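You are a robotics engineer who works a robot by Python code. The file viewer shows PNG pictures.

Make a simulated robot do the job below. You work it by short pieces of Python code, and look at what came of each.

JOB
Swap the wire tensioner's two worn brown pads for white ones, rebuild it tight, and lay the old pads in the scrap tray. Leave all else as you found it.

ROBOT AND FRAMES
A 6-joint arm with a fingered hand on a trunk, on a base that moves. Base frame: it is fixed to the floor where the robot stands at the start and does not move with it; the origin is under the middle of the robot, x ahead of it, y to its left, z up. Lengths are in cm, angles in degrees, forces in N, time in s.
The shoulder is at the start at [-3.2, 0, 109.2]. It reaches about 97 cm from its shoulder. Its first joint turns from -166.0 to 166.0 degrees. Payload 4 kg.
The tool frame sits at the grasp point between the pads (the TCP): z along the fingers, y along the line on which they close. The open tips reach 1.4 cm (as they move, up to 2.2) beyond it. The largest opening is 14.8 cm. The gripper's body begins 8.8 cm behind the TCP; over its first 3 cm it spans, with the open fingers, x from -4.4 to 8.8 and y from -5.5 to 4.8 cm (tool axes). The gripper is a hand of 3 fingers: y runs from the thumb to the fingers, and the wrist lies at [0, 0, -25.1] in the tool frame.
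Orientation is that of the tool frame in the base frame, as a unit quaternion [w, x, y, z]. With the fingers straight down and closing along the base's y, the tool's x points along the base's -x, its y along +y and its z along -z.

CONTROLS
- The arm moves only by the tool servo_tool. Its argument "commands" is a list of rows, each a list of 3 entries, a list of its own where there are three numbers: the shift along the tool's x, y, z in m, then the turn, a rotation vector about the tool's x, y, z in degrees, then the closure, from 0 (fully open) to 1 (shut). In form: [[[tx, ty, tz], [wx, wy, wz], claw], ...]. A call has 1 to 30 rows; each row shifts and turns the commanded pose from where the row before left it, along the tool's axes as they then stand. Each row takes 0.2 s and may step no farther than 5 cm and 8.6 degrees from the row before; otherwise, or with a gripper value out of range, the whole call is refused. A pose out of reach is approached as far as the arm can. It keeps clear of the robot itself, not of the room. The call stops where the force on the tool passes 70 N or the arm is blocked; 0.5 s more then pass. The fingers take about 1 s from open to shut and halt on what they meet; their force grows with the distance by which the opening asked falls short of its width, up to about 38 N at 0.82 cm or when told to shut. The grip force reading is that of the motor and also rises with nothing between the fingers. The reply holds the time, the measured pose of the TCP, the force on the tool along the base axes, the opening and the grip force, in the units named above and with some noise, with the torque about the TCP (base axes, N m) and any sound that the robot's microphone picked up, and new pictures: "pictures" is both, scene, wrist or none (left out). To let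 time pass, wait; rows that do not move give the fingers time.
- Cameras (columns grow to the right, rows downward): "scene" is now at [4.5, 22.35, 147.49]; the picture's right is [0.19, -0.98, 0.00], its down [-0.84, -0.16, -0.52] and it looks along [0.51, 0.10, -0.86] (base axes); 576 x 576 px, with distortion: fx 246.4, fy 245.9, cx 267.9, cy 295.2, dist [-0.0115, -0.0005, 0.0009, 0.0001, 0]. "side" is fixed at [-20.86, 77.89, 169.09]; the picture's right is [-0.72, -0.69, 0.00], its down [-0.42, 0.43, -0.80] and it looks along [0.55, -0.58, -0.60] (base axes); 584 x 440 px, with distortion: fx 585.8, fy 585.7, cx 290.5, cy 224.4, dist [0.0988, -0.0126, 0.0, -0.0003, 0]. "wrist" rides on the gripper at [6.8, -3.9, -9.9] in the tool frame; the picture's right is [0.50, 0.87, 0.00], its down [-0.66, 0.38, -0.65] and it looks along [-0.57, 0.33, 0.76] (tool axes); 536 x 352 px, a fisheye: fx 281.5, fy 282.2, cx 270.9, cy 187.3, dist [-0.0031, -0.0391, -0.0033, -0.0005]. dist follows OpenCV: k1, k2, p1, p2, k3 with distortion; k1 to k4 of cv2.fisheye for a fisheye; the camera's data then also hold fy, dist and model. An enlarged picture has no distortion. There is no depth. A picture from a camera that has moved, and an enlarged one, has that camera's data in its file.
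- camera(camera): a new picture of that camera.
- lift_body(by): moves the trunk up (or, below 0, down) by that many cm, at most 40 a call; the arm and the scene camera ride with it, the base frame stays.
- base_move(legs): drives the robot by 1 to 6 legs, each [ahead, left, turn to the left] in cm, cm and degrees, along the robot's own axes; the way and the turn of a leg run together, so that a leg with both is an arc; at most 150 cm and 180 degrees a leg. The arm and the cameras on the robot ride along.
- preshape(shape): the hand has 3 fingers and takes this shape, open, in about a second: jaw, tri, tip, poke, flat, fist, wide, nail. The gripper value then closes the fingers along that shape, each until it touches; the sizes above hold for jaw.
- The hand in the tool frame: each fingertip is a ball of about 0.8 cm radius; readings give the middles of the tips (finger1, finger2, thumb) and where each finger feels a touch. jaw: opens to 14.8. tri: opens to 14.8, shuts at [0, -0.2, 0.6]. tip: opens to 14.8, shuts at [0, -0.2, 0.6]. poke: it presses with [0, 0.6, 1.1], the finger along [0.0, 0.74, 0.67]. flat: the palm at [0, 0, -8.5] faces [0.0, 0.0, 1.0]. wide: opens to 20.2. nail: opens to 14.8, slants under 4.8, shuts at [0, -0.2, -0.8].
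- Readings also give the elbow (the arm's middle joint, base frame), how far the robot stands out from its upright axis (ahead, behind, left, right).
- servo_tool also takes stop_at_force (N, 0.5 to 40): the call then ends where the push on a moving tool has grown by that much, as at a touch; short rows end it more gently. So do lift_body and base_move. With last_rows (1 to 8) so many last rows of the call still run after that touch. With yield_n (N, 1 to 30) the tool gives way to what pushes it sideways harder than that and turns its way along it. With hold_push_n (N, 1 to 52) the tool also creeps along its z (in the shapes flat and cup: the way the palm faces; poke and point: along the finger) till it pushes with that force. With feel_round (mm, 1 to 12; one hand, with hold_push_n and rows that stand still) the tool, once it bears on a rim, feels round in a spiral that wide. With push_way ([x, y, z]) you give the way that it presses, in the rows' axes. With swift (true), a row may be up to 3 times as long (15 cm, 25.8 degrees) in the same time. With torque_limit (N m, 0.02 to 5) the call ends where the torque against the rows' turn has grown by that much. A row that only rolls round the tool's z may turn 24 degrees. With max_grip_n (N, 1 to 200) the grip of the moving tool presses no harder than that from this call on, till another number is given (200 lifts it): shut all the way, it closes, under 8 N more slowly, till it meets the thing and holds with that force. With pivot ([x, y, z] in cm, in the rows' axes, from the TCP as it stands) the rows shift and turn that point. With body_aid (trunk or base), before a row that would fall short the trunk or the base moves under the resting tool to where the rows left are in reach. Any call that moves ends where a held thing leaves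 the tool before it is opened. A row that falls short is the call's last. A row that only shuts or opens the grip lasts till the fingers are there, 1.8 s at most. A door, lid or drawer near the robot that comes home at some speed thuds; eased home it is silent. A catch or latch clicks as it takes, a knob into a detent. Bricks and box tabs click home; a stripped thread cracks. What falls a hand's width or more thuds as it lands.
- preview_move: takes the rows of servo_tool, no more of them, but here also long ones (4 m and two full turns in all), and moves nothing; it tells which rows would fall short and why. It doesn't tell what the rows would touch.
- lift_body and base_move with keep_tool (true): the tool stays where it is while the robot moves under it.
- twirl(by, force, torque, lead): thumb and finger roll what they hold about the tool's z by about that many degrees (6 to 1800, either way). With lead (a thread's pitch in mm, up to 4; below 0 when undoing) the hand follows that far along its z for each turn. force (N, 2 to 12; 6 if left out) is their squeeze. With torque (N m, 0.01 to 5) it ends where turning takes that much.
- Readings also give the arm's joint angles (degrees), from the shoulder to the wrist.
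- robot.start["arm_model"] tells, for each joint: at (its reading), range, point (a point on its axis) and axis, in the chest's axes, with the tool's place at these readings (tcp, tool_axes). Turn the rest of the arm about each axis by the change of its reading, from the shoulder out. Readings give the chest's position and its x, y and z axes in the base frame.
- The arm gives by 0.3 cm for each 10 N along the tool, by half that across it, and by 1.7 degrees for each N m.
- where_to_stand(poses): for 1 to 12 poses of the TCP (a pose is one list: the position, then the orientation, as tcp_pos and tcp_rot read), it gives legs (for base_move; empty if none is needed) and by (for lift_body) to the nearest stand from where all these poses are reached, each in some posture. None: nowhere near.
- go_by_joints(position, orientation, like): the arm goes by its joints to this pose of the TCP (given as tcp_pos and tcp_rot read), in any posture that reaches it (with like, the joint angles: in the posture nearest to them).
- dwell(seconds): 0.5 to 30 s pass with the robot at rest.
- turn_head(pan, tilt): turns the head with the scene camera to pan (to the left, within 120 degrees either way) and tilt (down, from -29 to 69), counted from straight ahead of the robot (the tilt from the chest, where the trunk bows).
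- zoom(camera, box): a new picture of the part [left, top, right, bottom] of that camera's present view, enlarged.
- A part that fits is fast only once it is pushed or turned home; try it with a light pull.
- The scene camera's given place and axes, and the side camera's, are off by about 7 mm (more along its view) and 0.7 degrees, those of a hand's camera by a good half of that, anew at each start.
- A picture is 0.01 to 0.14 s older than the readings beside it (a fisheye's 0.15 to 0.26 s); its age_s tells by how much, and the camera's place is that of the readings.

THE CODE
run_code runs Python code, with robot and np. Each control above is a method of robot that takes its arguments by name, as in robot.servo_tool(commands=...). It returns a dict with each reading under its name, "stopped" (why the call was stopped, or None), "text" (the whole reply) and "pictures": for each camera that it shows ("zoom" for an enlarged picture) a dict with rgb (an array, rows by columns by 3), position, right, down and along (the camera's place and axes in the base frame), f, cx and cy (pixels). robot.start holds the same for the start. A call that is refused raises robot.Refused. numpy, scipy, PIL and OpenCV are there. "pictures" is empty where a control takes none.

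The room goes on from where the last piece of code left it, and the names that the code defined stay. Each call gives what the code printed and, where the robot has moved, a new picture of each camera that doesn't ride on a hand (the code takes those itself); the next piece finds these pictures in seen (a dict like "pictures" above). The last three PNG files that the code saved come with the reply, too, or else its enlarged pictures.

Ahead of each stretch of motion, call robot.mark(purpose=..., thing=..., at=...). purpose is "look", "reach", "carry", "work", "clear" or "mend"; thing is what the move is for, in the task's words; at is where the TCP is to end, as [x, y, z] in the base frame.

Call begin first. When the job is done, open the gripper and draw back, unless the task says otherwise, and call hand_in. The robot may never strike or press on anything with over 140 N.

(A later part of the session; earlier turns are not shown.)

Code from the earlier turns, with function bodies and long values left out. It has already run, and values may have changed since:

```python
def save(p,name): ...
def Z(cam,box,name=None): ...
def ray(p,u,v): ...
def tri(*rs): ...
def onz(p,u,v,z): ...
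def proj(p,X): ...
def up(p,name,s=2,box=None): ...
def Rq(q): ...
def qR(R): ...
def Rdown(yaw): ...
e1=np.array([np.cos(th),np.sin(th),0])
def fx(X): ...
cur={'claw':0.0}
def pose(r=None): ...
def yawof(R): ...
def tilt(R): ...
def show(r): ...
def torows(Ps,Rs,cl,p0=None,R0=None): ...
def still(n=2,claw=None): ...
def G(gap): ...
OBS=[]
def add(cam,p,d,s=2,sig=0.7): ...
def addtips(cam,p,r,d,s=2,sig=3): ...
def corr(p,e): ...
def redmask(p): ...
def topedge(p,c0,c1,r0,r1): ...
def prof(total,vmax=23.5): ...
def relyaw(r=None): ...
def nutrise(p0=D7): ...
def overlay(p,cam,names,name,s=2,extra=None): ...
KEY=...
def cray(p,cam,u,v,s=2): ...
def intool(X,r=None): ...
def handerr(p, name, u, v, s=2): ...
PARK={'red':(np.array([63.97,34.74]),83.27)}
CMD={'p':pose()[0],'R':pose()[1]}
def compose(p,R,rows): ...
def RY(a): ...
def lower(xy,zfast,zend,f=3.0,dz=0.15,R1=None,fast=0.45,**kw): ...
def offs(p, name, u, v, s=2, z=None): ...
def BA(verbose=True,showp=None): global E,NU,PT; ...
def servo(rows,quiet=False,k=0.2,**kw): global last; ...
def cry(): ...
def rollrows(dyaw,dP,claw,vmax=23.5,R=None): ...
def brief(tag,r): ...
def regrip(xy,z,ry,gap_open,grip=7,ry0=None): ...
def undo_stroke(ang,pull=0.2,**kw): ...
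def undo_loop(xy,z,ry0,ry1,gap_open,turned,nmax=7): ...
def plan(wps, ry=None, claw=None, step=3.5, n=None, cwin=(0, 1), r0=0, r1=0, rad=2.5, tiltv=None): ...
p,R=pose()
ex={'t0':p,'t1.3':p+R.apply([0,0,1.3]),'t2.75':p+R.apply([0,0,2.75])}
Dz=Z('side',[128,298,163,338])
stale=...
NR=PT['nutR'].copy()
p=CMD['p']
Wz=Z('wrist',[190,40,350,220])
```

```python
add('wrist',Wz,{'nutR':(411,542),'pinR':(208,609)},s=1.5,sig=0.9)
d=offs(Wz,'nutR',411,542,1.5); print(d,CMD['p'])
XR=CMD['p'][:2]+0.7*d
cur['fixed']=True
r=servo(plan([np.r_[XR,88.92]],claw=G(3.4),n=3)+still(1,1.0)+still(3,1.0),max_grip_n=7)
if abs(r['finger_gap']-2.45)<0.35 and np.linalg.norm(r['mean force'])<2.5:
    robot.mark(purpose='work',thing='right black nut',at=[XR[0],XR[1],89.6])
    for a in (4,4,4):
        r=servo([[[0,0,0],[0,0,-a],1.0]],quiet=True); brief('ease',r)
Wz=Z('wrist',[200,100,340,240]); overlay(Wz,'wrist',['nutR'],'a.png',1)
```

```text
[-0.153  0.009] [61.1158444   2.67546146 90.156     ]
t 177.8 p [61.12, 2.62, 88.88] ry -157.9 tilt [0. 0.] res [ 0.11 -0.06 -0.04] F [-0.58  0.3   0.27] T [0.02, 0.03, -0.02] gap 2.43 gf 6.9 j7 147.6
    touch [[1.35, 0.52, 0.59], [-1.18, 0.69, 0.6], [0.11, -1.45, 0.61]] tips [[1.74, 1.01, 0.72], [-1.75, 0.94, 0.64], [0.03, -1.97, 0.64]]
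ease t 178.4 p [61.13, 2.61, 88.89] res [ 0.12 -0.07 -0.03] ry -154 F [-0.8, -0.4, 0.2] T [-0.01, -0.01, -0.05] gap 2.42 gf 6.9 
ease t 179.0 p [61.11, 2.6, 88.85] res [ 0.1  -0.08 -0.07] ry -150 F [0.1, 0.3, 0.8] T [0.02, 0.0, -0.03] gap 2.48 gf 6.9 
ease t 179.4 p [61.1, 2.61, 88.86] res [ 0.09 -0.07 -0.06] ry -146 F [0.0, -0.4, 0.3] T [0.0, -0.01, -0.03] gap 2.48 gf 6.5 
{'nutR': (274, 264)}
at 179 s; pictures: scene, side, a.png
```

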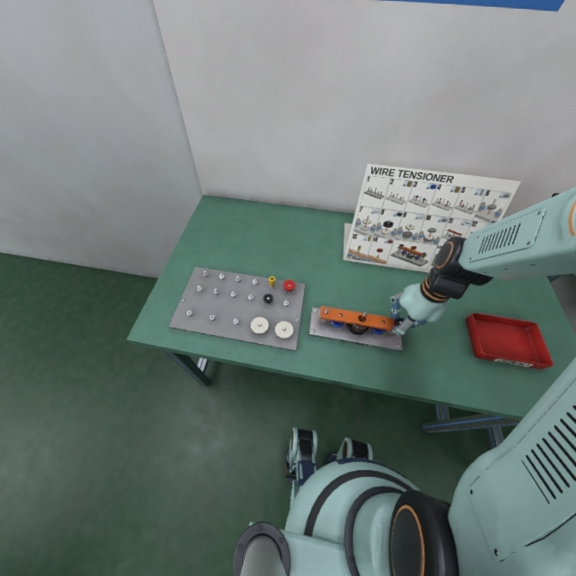

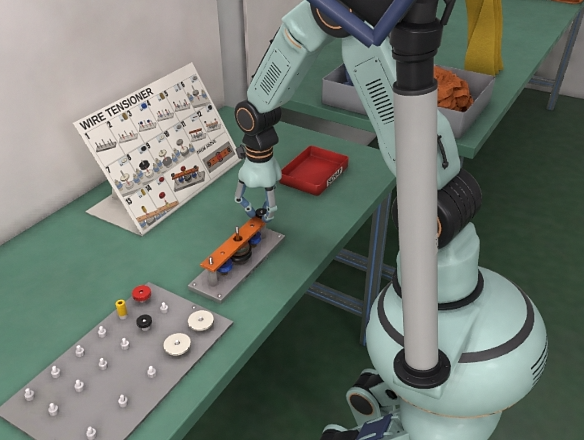

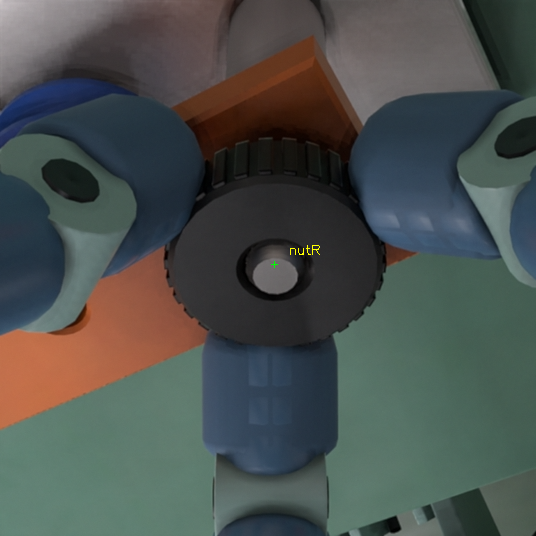

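```python
def undo_loop(xy,z,ry0,ry1,gap_open,turned,nmax=7):
    for i in range(nmax):
        r=regrip(xy,z,ry0,gap_open)
        if abs(r['mean force'][2] if 'mean force' in r else r['contact_force'][2])<1.5: CMD['p'][2]+=0.6*r['res'][2]
        r=undo_stroke(ry1-ry0,pull=0.2); turned+=ry1-ry0; z+=0.125*(ry1-ry0)/360
        print('   turned',turned,'z %.2f'%z)
        if r['stopped'] or r['mean force'][2]>-1.0: break
    return turned,z
r=undo_stroke(298,pull=0.1)
tR,zR=undo_loop(XR,89.02,-158,152,3.4,310)
Wz=Z('wrist',[200,100,340,240]); overlay(Wz,'wrist',['nutR'],'a.png',1)
Dz=Z('side',[238,192,288,232]); up(Dz,'b.png',1)
```

```text
turn t 182.9 p [61.18, 2.68, 89.0] res [ 0.17 -0.   -0.12] ry 152 F [0.22, 0.0, 0.28] T [-0.01, 0.0, -0.03] gap 2.41 gf 7.2 
grip t 188.3 p [61.18, 2.67, 88.97] res [ 0.17 -0.01 -0.05] ry -158 F [0.1, 0.05, -0.07] T [0.02, -0.02, -0.01] gap 2.44 gf 6.8 
turn t 191.8 p [60.97, 2.64, 89.22] res [-0.04 -0.04 -0.08] ry 152 F [0.35, -0.78, -2.12] T [0.0, 0.02, 0.01] gap 2.36 gf 7.3 
   turned 620 z 89.13
grip t 197.2 p [61.11, 2.72, 89.07] res [ 0.1   0.04 -0.06] ry -158 F [0.89, 0.75, 0.47] T [0.0, 0.0, 0.0] gap 2.37 gf 6.5 
turn t 200.7 p [61.14, 2.69, 89.2] res [ 0.13  0.01 -0.2 ] ry 152 F [1.77, 0.92, -1.96] T [0.0, 0.0, -0.03] gap 2.24 gf 7.2 
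   turned 930 z 89.24
grip t 206.1 p [61.12, 2.7, 89.21] res [ 0.11  0.02 -0.03] ry -158 F [-0.84, -0.31, -0.4] T [-0.02, -0.01, -0.01] gap 2.37 gf 7.1 
turn t 209.6 p [60.93, 2.74, 89.46] res [-0.08  0.06 -0.06] ry 152 F [0.53, -1.21, -2.15] T [0.0, -0.02, 0.02] gap 2.31 gf 7.4 
   turned 1240 z 89.34
grip t 215.0 p [60.91, 2.74, 89.43] res [-0.1   0.06  0.09] ry -158 F [0.32, -0.47, -0.39] T [-0.01, -0.02, 0.02] gap 2.34 gf 6.9 
turn t 218.5 p [61.11, 2.71, 89.68] res [ 0.1   0.03 -0.02] ry 152 F [-0.36, 0.13, -0.45] T [-0.03, -0.01, 0.02] gap 2.3 gf 7.5 
   turned 1550 z 89.45
{'nutR': (267, 225)}
at 219 s; pictures: scene, side, a.png, b.png
```

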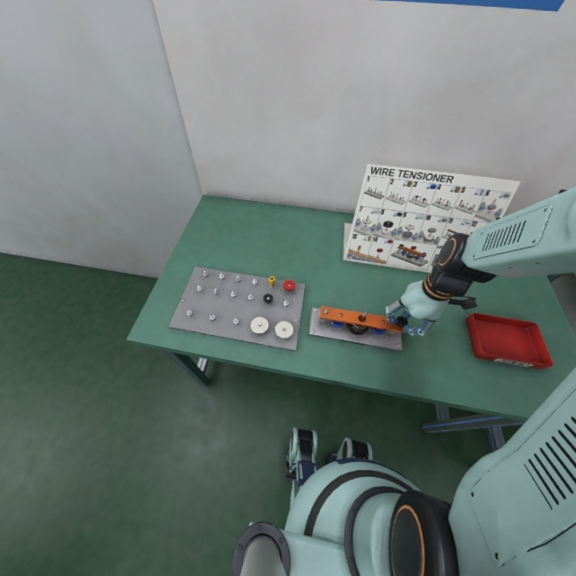

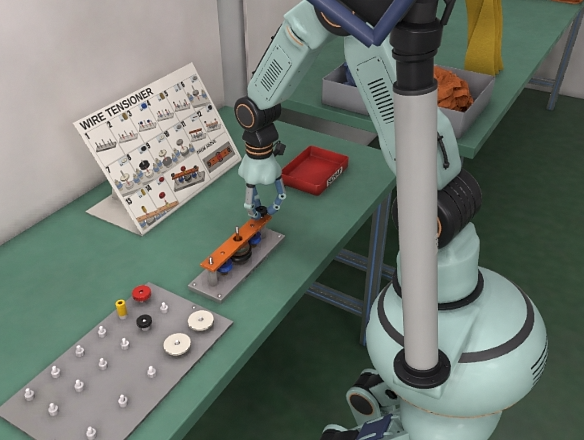

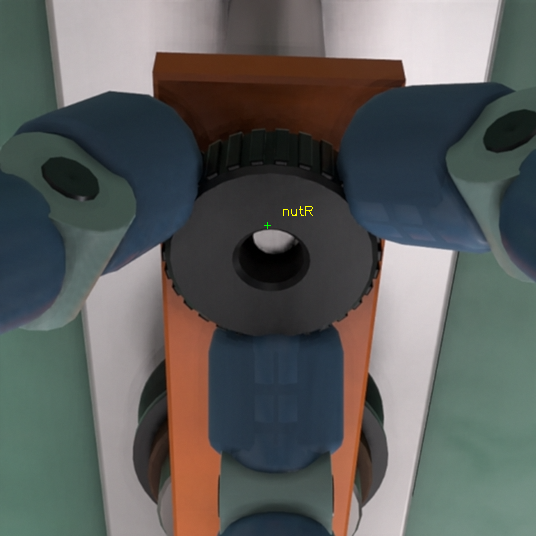

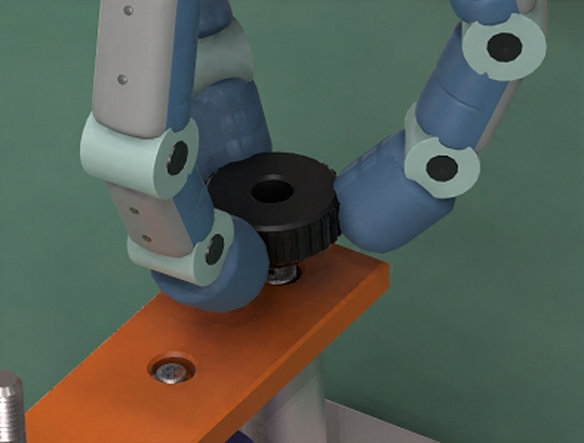

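```python
B3=PT['B3'].copy()
robot.mark(purpose='carry',thing='right black nut',at=[B3[0],B3[1],83.3])
cur['fixed']=False
CMD['p'][:2]=[61.08,2.69]
p=CMD['p'].copy()
r=servo(plan([[p[0],p[1],94.5],[57.8,28,94],[B3[0],B3[1],90],[B3[0],B3[1],85.8]],ry=0,r0=3,r1=2,rad=2.8)+still(1),k=0.4)
Wz=Z('wrist',[190,40,350,220]); overlay(Wz,'wrist',KEY+['B4','A3'],'a.png',1.3)
def sbox(X,w=36,h=36,cam='side'):
    u,v=proj(corr({**seen[cam]},E[cam]),X)
    if cam=='side':
        x=(u-290.5)/585.8; y=(v-224.4)/585.7; r2=x*x+y*y; s=1+0.0988*r2-0.0126*r2*r2; u=290.5+585.8*x*s; v=224.4+585.7*y*s
    return [int(u-w/2),int(v-h/2),int(u+w/2),int(v+h/2)]
p,R=pose(); ex={'t0':p,'t2.75':p+R.apply([0,0,2.75])}
Dz=Z('side',sbox(B3+[0,0,1],45,36)); overlay(Dz,'side',['B3'],'b.png',1.3,ex)
print({k:(proj(corr(Wz,E['wrist']),v)*1.3).round() for k,v in ex.items()})
```

```text
t 223.8 p [55.81, 44.47, 85.95] ry 0.1 tilt [ 0.09 -0.07] res [-0.01  0.04  0.15] F [-0.7 -0.3 -0.3] T [0.0, 0.01, -0.01] gap 2.34 gf 4.9 j7 44.0
    touch [[1.23, 0.62, 0.62], [-1.45, 0.65, 0.57], [-0.12, -1.39, 0.65]] tips [[1.7, 0.99, 0.51], [-1.75, 1.03, 0.65], [0.02, -2.0, 0.61]]
{'B2': (213, 623), 'B3': (357, 407), 'B4': (571, 83), 'A3': (639, 549)}
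{'B3': (399, 355), 't0': (354, 189), 't2.75': (394, 347)}
{'t0': array([359., 515.]), 't2.75': array([358., 411.])}
at 224 s; pictures: scene, side, a.png, b.png
```

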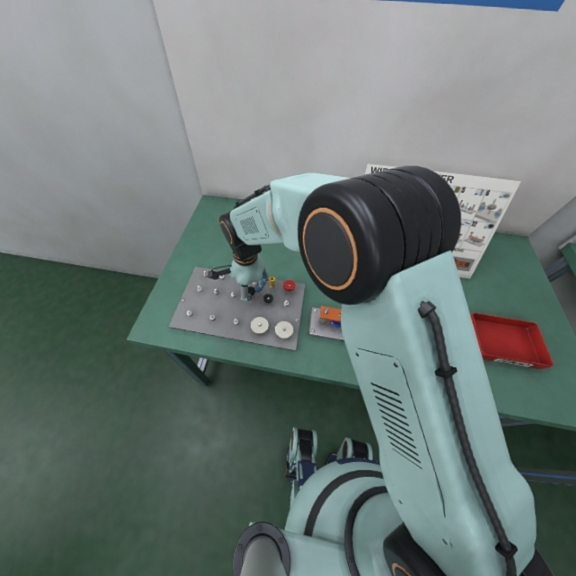

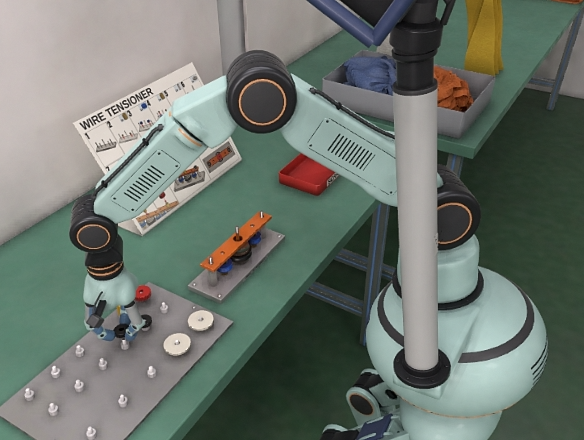

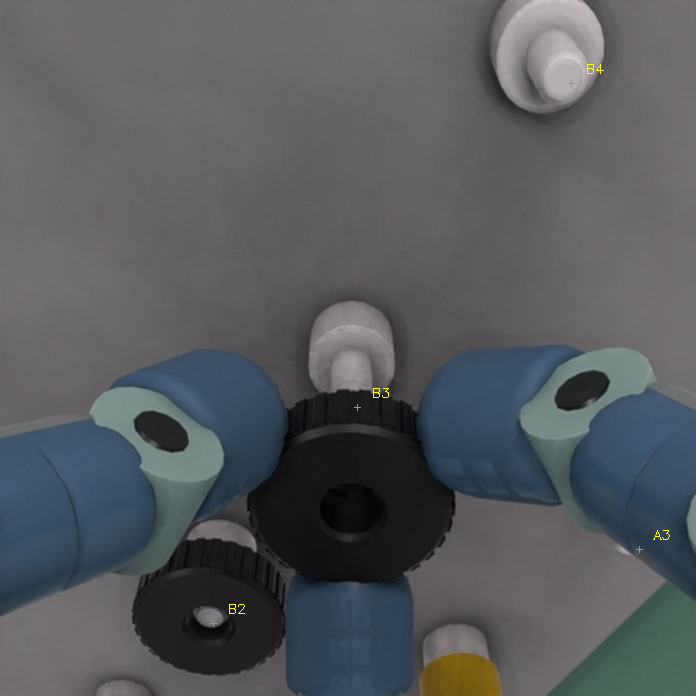

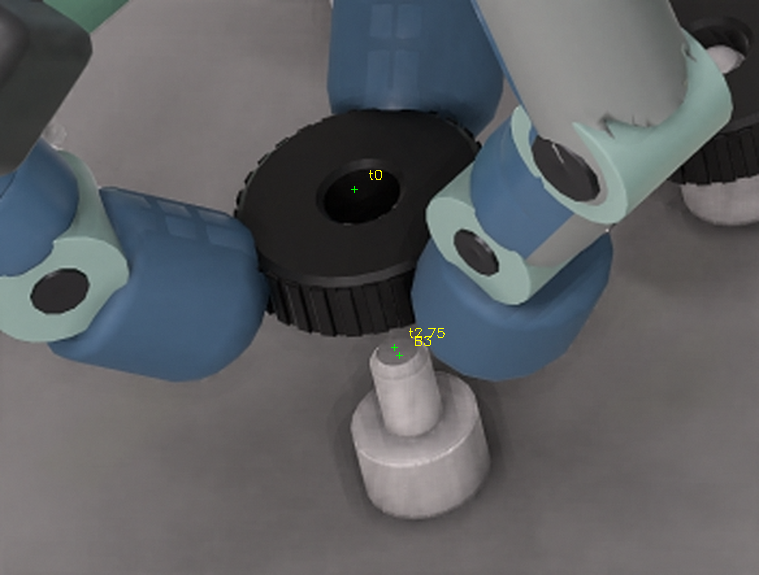

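```python
r=lower(CMD['p'][:2]+[0.01,-0.03],84.6,82.9,dz=0.17)
Wz=Z('wrist',[190,40,350,220]); overlay(Wz,'wrist',KEY+['B4','A3'],'a.png',1)
Db=Z('side',[190,195,285,290]); overlay(Db,'side',KEY,'b.png',2)
```

```text
t 226.7 p [55.79, 44.42, 83.46] ry 0.1 tilt [ 0.09 -0.07] res [-0.03  0.   -0.  ] F [-0.6  0.2  1.6] T [0.03, -0.03, -0.03] gap 2.3 gf 6.3 j7 44.1
    touch [[1.24, 0.59, 0.58], [-1.27, 0.67, 0.57], [-0.13, -1.41, 0.61]] tips [[1.75, 0.88, 0.59], [-1.75, 1.03, 0.65], [-0.02, -1.86, 0.63]]
    STOP stopped in row 12: the force on the tool changed by as much as was ask
{'B3': (274, 380), 'B4': (466, 110), 'A3': (514, 493)}
{'red': (576, 292), 'nutL': (331, 581), 'nutR': (807, 151), 'pinL': (442, 538), 'pinR': (719, 285), 'barFL': (361, 701), 'barBL': (236, 646), 'barFR': (901, 196)}
at 227 s; pictures: scene, side, a.png, b.png
```

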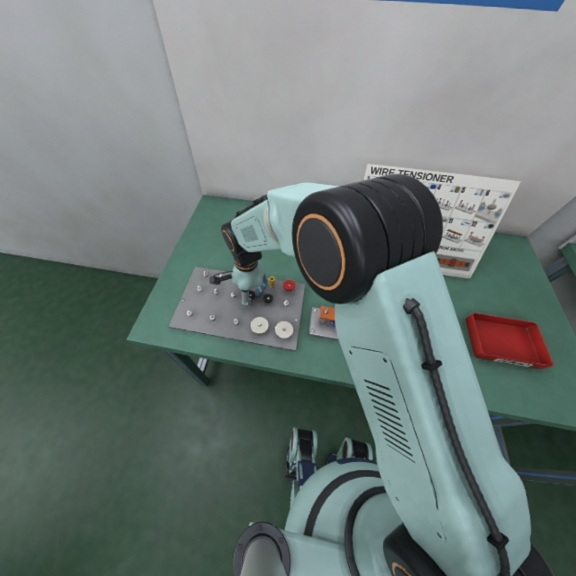

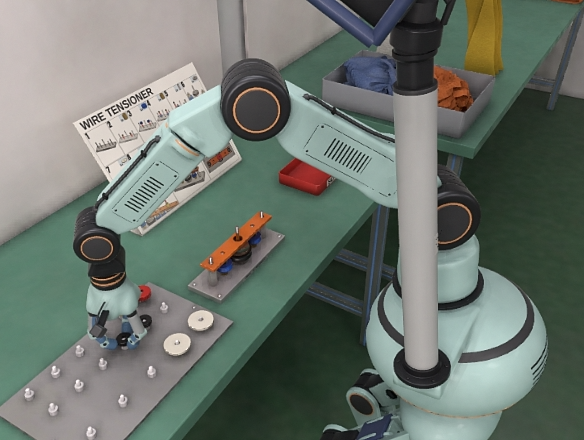

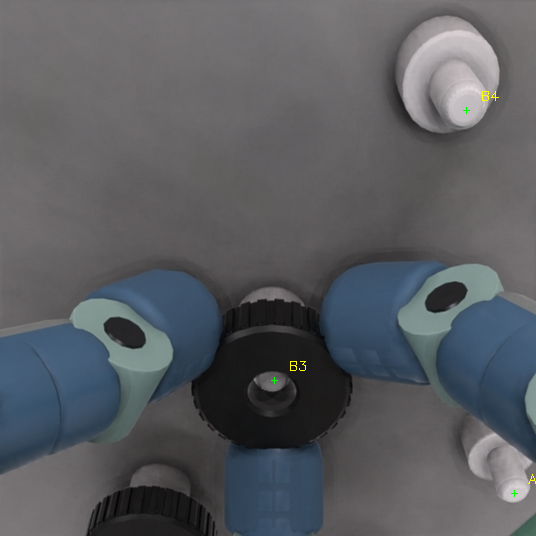

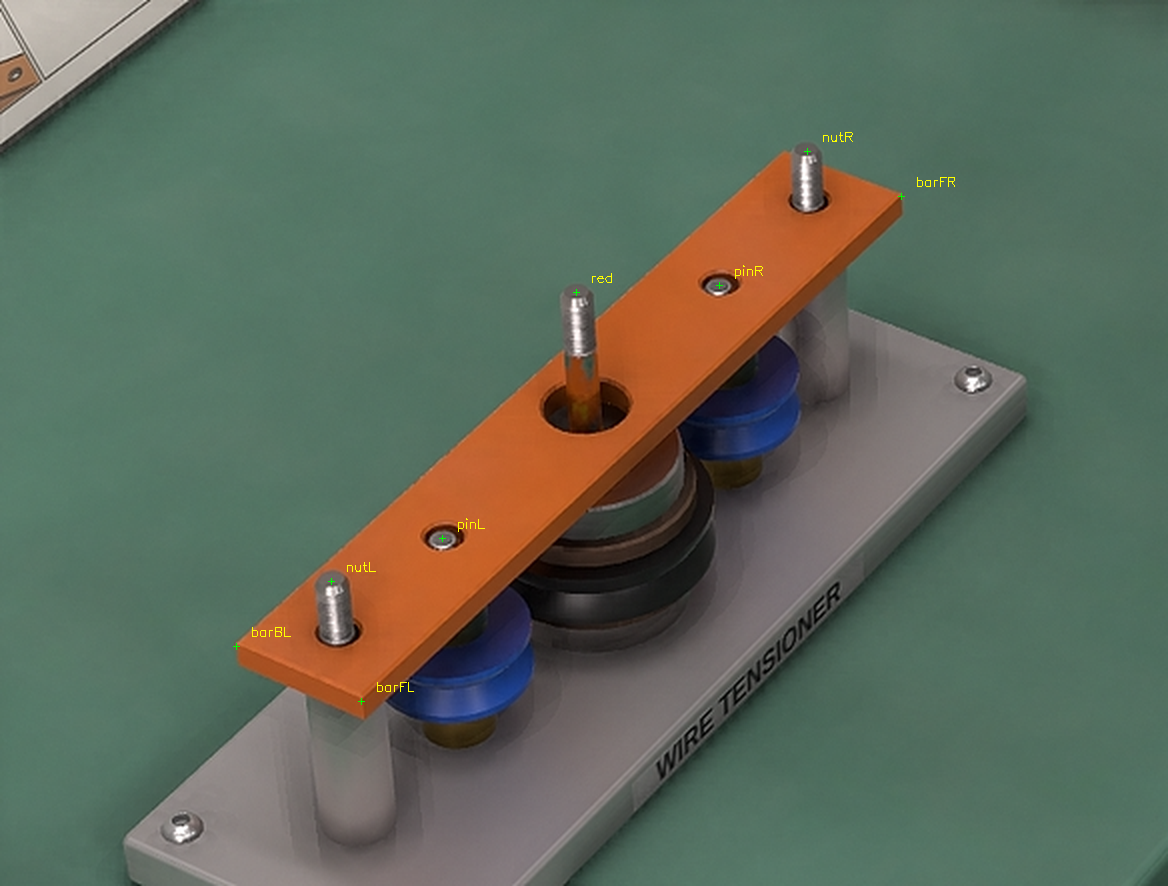

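```python
PARK['nutR']=(np.array([55.8,44.43]),83.35)
robot.mark(purpose='clear',thing='right black nut',at=[55.8,44.4,86])
r=servo(still(1,G(3.6)),k=0.3)
POST=PT['red'][:2].copy()
BG=np.r_[POST+0.9*e1[:2],87.63]
robot.mark(purpose='reach',thing='orange bar',at=list(BG))
p=CMD['p']
r=servo(plan([[p[0],p[1],89],[58.3,24,93.6],[BG[0],BG[1],93.6],[BG[0],BG[1],89.2]],ry=0,claw=G(7.7),cwin=(0.25,0.75),rad=2.5)+still(1),k=0.4)
p,R=pose()
Wz=Z('wrist',[130,20,410,300]); overlay(Wz,'wrist',KEY,'a.png',1.5)
```

```text
t 227.7 p [55.78, 44.31, 83.43] ry 0.1 tilt [ 0.09 -0.07] res [-0.04 -0.11 -0.03] F [0.16 0.23 1.17] T [0.01, -0.01, 0.01] gap 3.69 gf 0.1 j7 44.1
t 233.3 p [59.97, 12.34, 89.15] ry 0.1 tilt [-0.18  0.14] res [ 0.08  0.01 -0.05] F [0.5 0.  1.1] T [0.02, 0.01, 0.0] gap 3.5 gf 0.2 j7 6.0
{'red': (361, 487), 'nutR': (218, 658), 'pinL': (513, 159), 'pinR': (277, 539), 'barFR': (162, 621)}
at 233 s; pictures: scene, side, a.png
```

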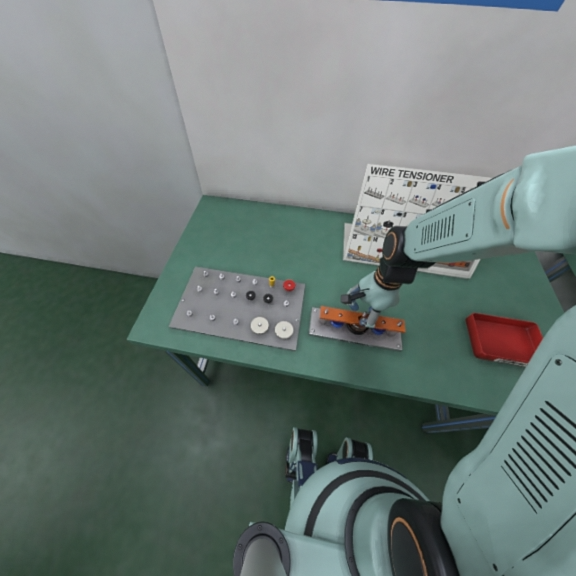

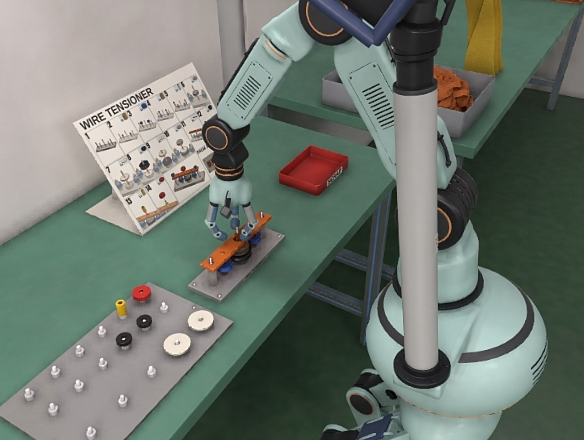

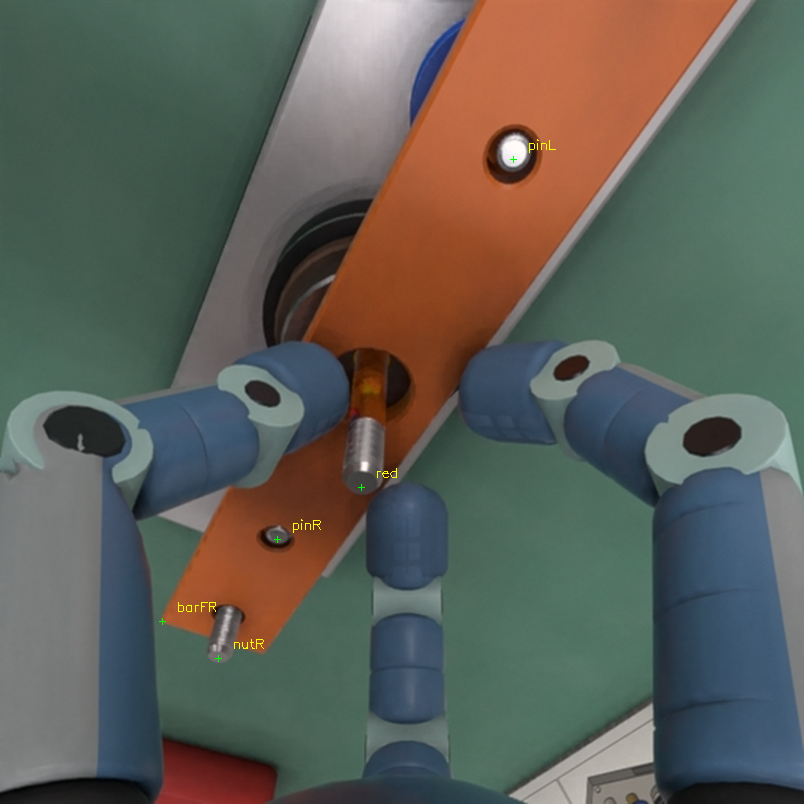

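```python
def settle(rows,n=1): return rows+[[[0,0,0],[0,0,0],rows[-1][2]]]*n
add('wrist',Wz,{'red':(361,480),'pinL':(513,153),'pinR':(277,536),'nutR':(219,655),'barFR':(163,621)},s=1.5,sig=0.9)
rows=still(1,G(7.7)); cur['claw']=G(7.7)
cur['fixed']=True
rows+=plan([BG],n=4)
r=servo(settle(rows),k=0.3)
if np.linalg.norm(r['contact_force'])<2.5 and 'touch' not in r:
    r=servo(still(4,1.0),max_grip_n=8)
Wz=Z('wrist',[130,20,410,300]); overlay(Wz,'wrist',KEY,'a.png',1.5)
Db=Z('side',[200,200,275,275]); up(Db,'b.png',1.5)
```

```text
t 235.0 p [59.86, 12.35, 87.61] ry 0.1 tilt [-0.18  0.14] res [-0.03  0.02 -0.02] F [-0.1 -0.1 -0.9] T [0.02, -0.04, -0.02] gap 7.67 gf 0.0 j7 6.2
t 237.3 p [59.96, 12.24, 87.7] ry -0.0 tilt [-0.09  0.07] res [ 0.08 -0.1   0.08] F [0.2  0.35 0.19] T [0.01, -0.03, -0.03] gap 4.57 gf 0.1 j7 6.2
    touch [[2.01, 0.71, 0.66], None, [0.03, -2.84, 0.58]] tips [[2.05, 1.25, 0.69], [-2.87, 1.58, 0.61], [-0.02, -3.56, 0.55]]
{'red': (352, 540), 'nutR': (204, 701), 'pinL': (519, 180), 'pinR': (265, 578), 'barFR': (145, 660)}
at 237 s; pictures: scene, side, a.png, b.png
```

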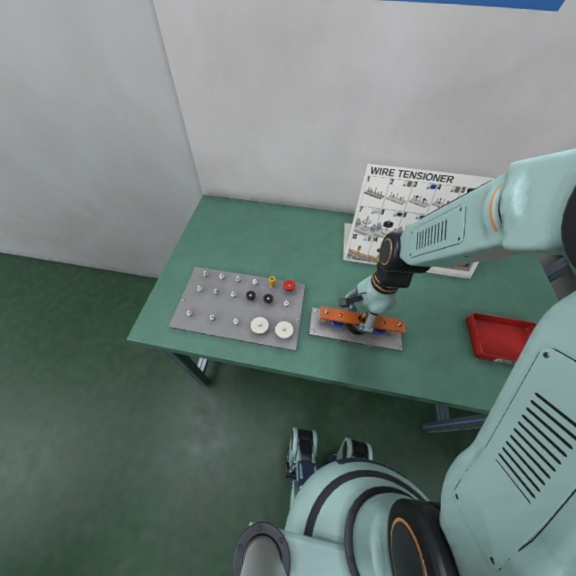

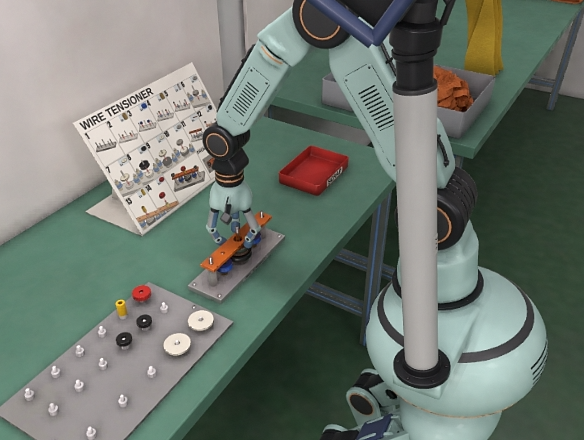

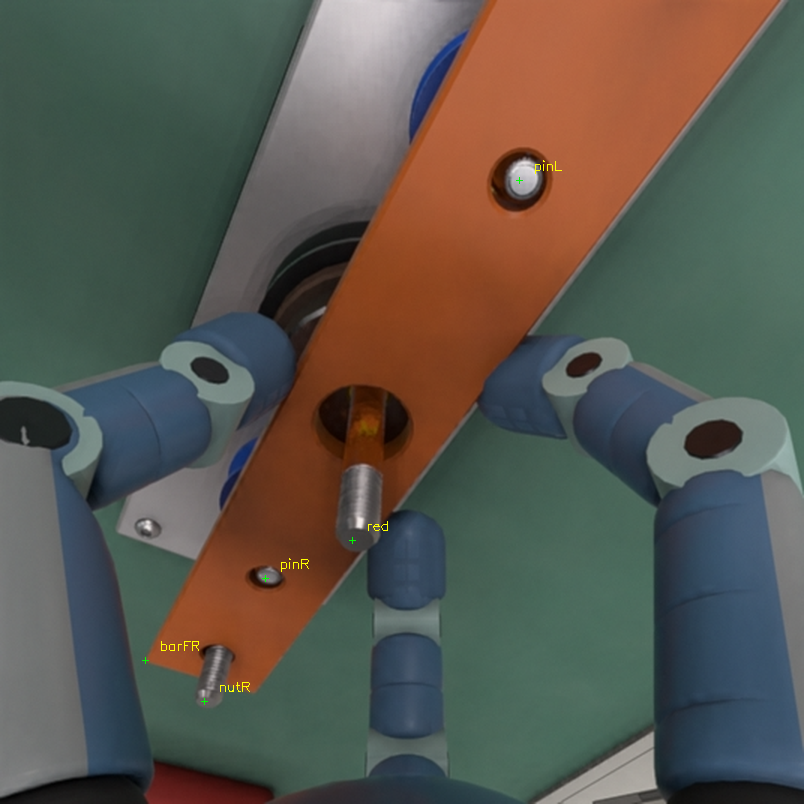

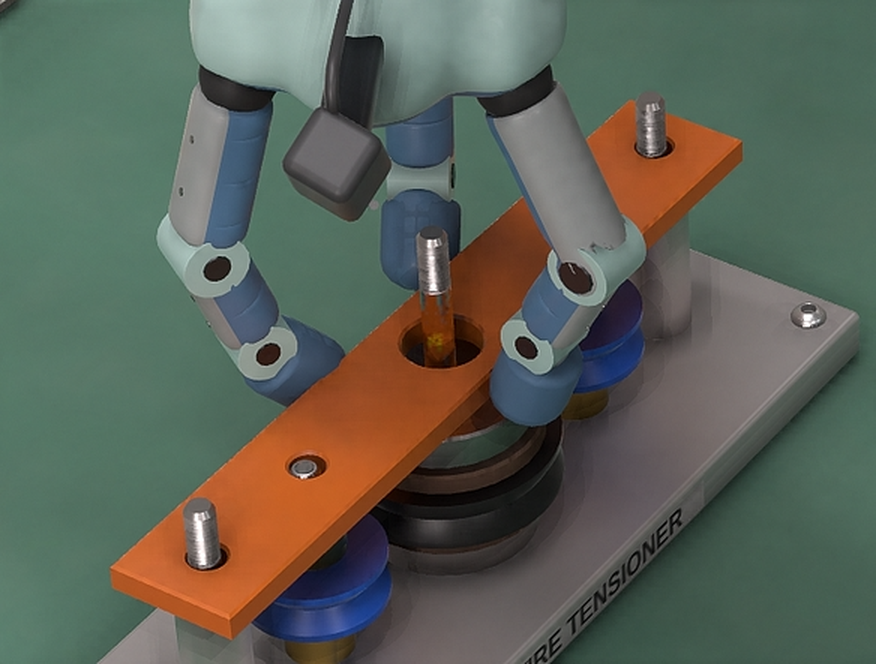

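```python
r=servo(still(5,1.0),max_grip_n=8)
Wz=Z('wrist',[130,20,410,300]); overlay(Wz,'wrist',KEY,'a.png',1.5)
```

```text
t 238.8 p [59.95, 12.53, 87.66] ry -0.0 tilt [0.21 0.27] res [0.07 0.19 0.04] F [3.14 2.16 0.35] T [0.03, -0.02, 0.02] gap 3.7 gf 7.9 j7 6.2
    touch [[0.82, 0.75, 0.77], [-1.88, 0.65, 0.4], [0.04, -3.02, 0.61]] tips [[0.68, 1.19, 0.69], [-1.93, 1.36, 0.35], [0.02, -3.44, 0.63]]
{'red': (351, 543), 'nutR': (204, 703), 'pinL': (518, 186), 'pinR': (265, 579), 'barFR': (145, 661)}
at 239 s; pictures: scene, side, a.png
```

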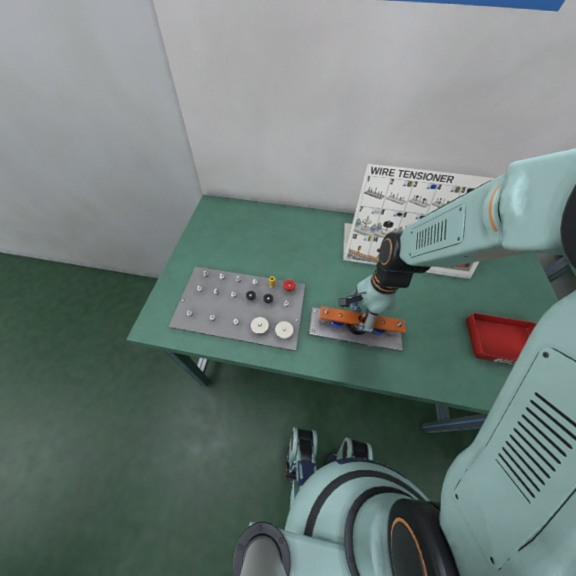

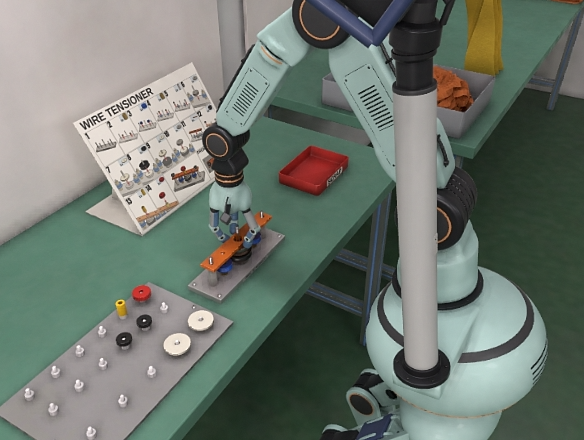

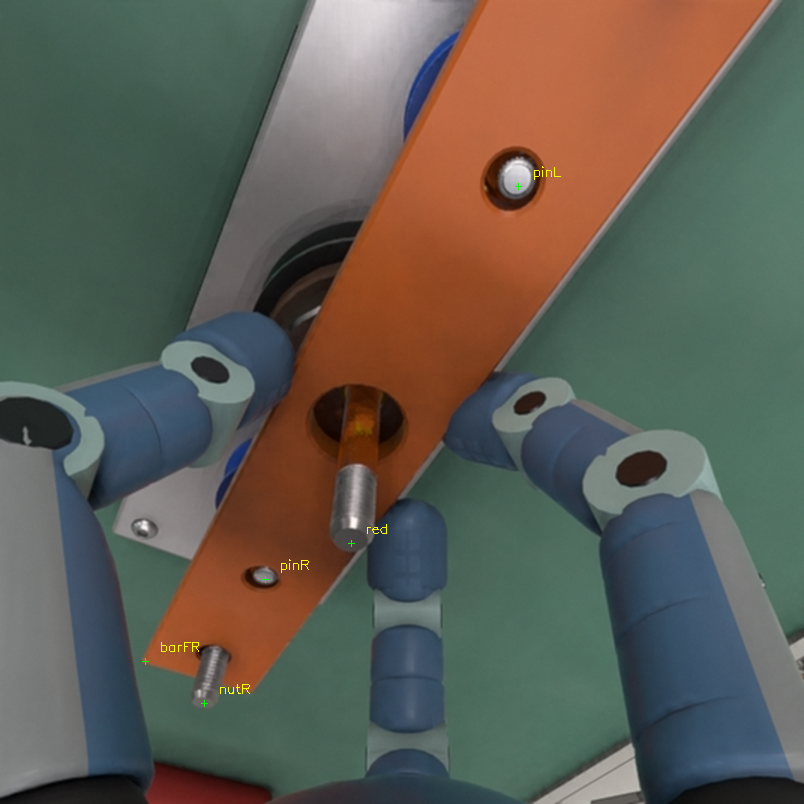

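```python
robot.mark(purpose='carry',thing='orange bar',at=[57.3,41.9,84.3])
p=CMD['p'].copy(); q=p+[0.12,0.1,0]
Ps=[q+[0,0,z] for z in (0.05,0.35,0.8,1.3,1.8,2.3)]
r=servo(settle(torows(Ps,[CMD['R']]*len(Ps),[1.0]*len(Ps),CMD['p'],CMD['R'])),stop_at_force=8)
Wz=Z('wrist',[130,20,410,300]); overlay(Wz,'wrist',KEY,'a.png',1.5)
Db=Z('side',[190,190,285,285]); up(Db,'b.png',1.5)
```

```text
t 240.6 p [60.04, 12.49, 89.93] ry 0.2 tilt [-0.02  0.16] res [0.04 0.05 0.01] F [ 0.5  0.8 -1.4] T [-0.02, -0.04, 0.09] gap 3.77 gf 8.2 j7 6.0
    touch [[0.67, 0.45, 0.69], [-1.94, 0.49, 0.61], [0.01, -3.2, 0.57]] tips [[0.62, 0.92, 0.75], [-1.85, 1.13, 0.36], [-0.07, -3.61, 0.54]]
{'red': (359, 465), 'nutR': (221, 638), 'pinL': (503, 156), 'pinR': (277, 523), 'barFR': (165, 604)}
at 241 s; pictures: scene, side, a.png, b.png
```

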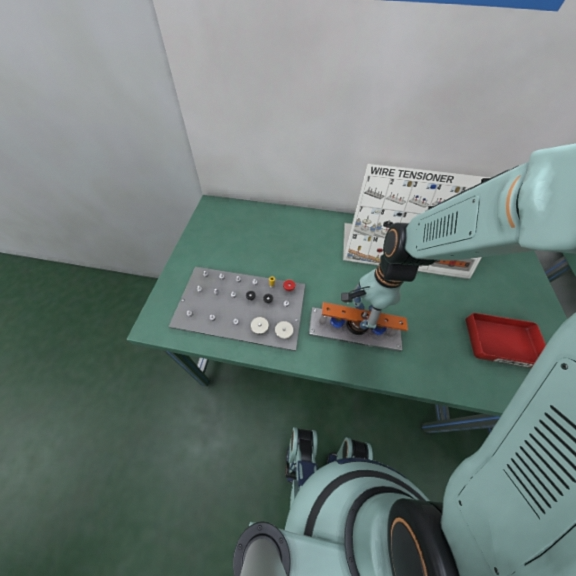

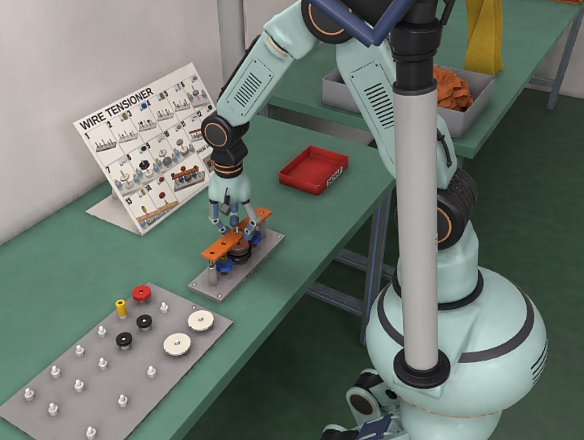

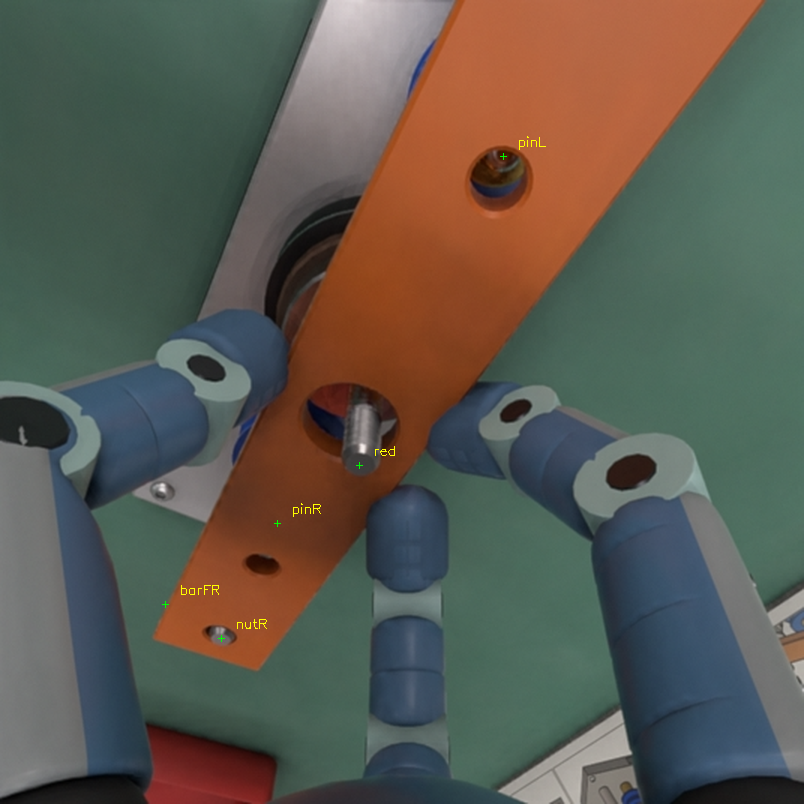

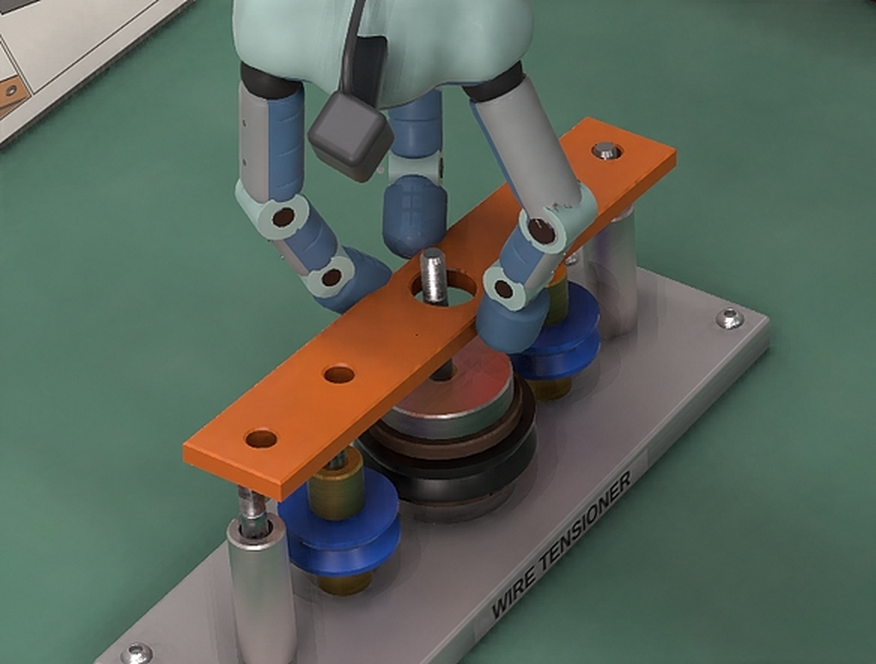

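```python
p=CMD['p'].copy()
zs=(0.15,0.4,0.7,1.1,1.6,2.2,2.9,3.5,3.9)
Ps=[p+0.2*e1*min(1,z/0.7)+[0,0,z] for z in zs]; Rs=[RY(min(3,3*z/0.4)) for z in zs]
r=servo(settle(torows(Ps,Rs,[1.0]*len(Ps),CMD['p'],CMD['R'])),stop_at_force=6)
Wz=Z('wrist',[130,20,410,300]); overlay(Wz,'wrist',KEY,'a.png',1.5); Wb=Wz
Db=Z('side',[185,180,285,280]); up(Db,'b.png',1.5)
Sb=Z('scene',[310,265,420,375]); up(Sb,'c.png',1.5)
```

```text
t 242.7 p [60.35, 12.5, 91.85] ry 2.7 tilt [0.05 0.25] res [0.15 0.02 0.03] F [ 0.4  0.6 -0.2] T [0.0, -0.03, 0.01] gap 2.55 gf 7.8 j7 3.2
    STOP stopped in row 7: the force on the tool changed by as much as was aske
{'red': (355, 401), 'nutR': (214, 580), 'pinL': (495, 127), 'pinR': (273, 470), 'barFR': (161, 549)}
at 245 s; pictures: scene, side, a.png, b.png, c.png
```

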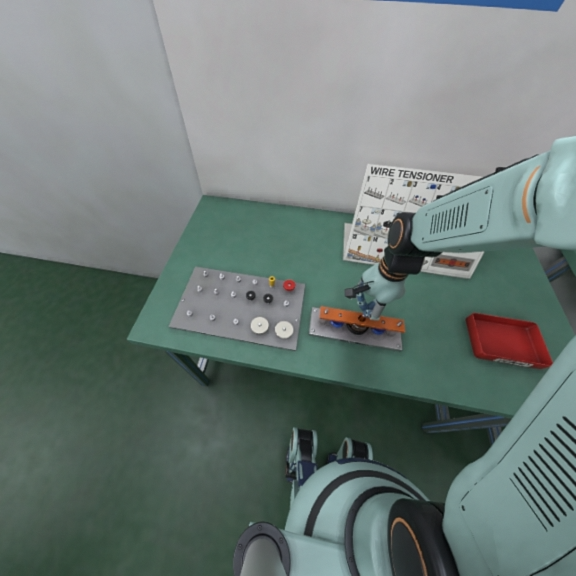

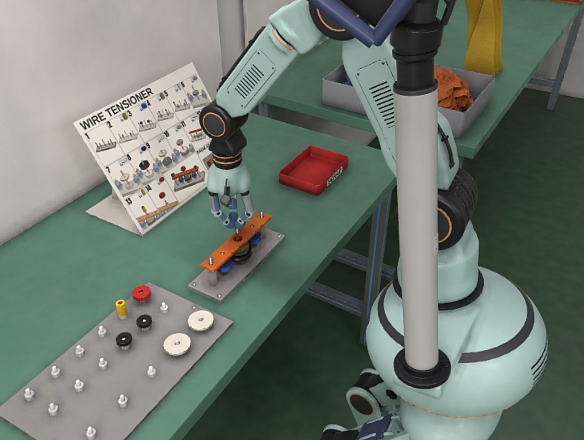

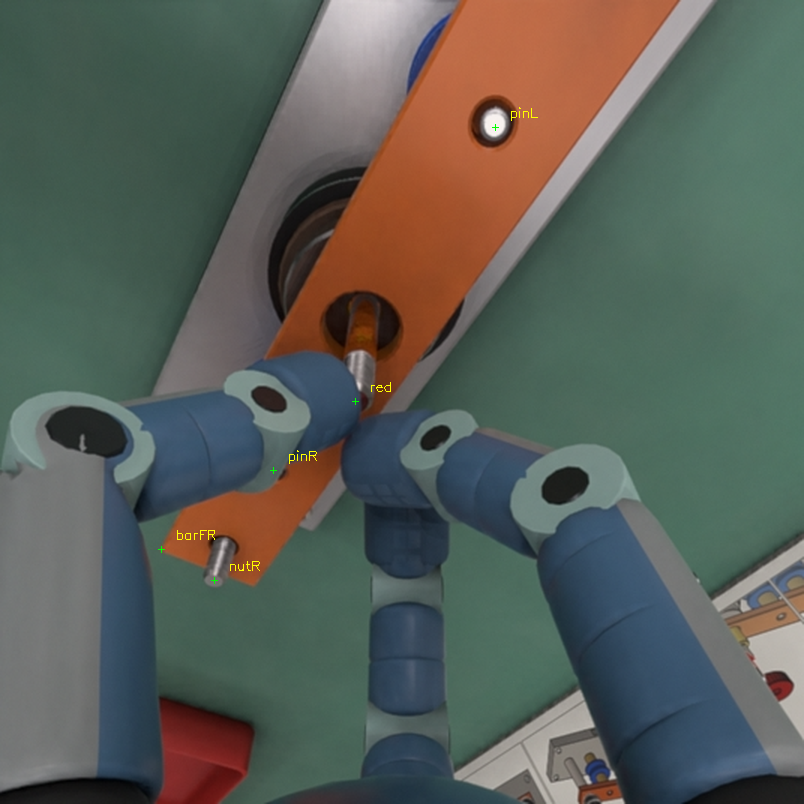

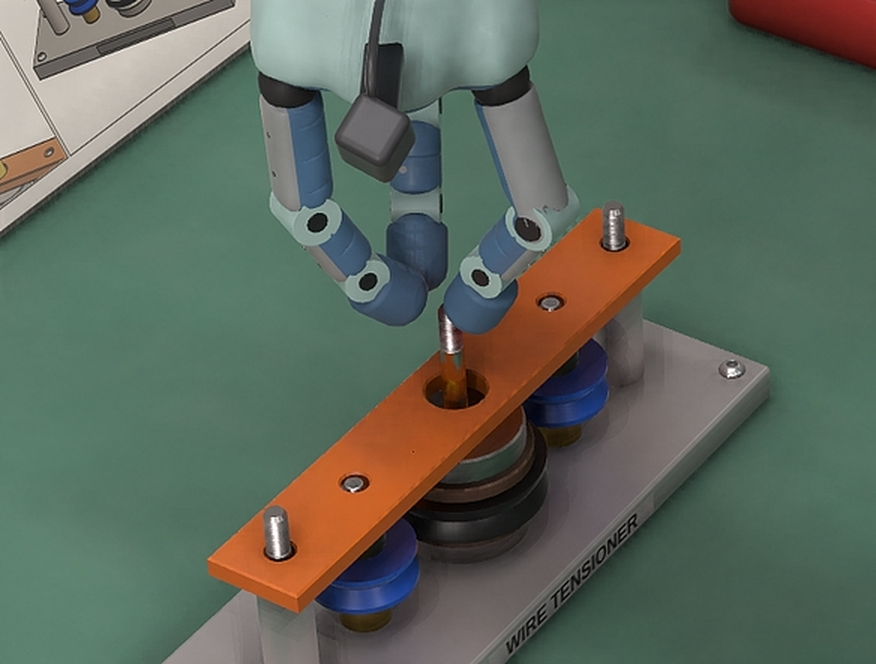

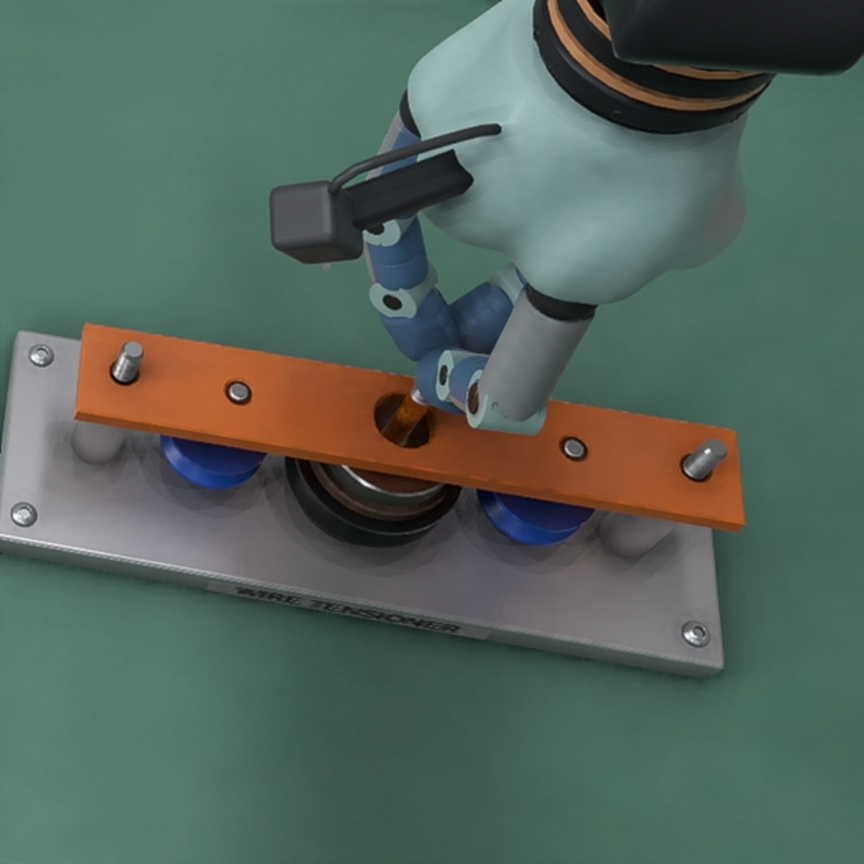

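```python
BG=np.r_[POST+0.0*e1[:2],87.5]
robot.mark(purpose='mend',thing='orange bar',at=list(BG))
last=robot.preshape(shape='jaw'); cur['claw']=0.0; print(last['tcp_pos'],last['finger_gap'])
CMD['p']=0.5*(CMD['p']+np.array(last['tcp_pos']))
cur['fixed']=False
r=servo(settle(plan([BG+[0,0,1.5],BG],ry=0,claw=G(10.6),n=6,rad=1)),k=0.4)
print(r['fingertips'])
Wz=Z('wrist',[70,20,470,330]); overlay(Wz,'wrist',KEY,'a.png',1.5)
```

```text
[60.33, 12.49, 91.83] 13.88
t 249.1 p [58.86, 12.06, 87.45] ry -0.2 tilt [0.14 0.18] res [-0.15 -0.08 -0.05] F [ 0.6 -0.8  1.2] T [0.03, 0.03, -0.04] gap 10.82 gf 2.9 j7 6.6
[[5.19, 3.14, 0.55], [-5.09, 2.96, 0.56], [0.07, -6.31, 0.63]]
{'red': (405, 478), 'nutL': (647, 120), 'nutR': (310, 565), 'pinL': (501, 276), 'pinR': (345, 495), 'barBL': (718, 96), 'barFR': (274, 541)}
at 249 s; pictures: scene, side, a.png
```

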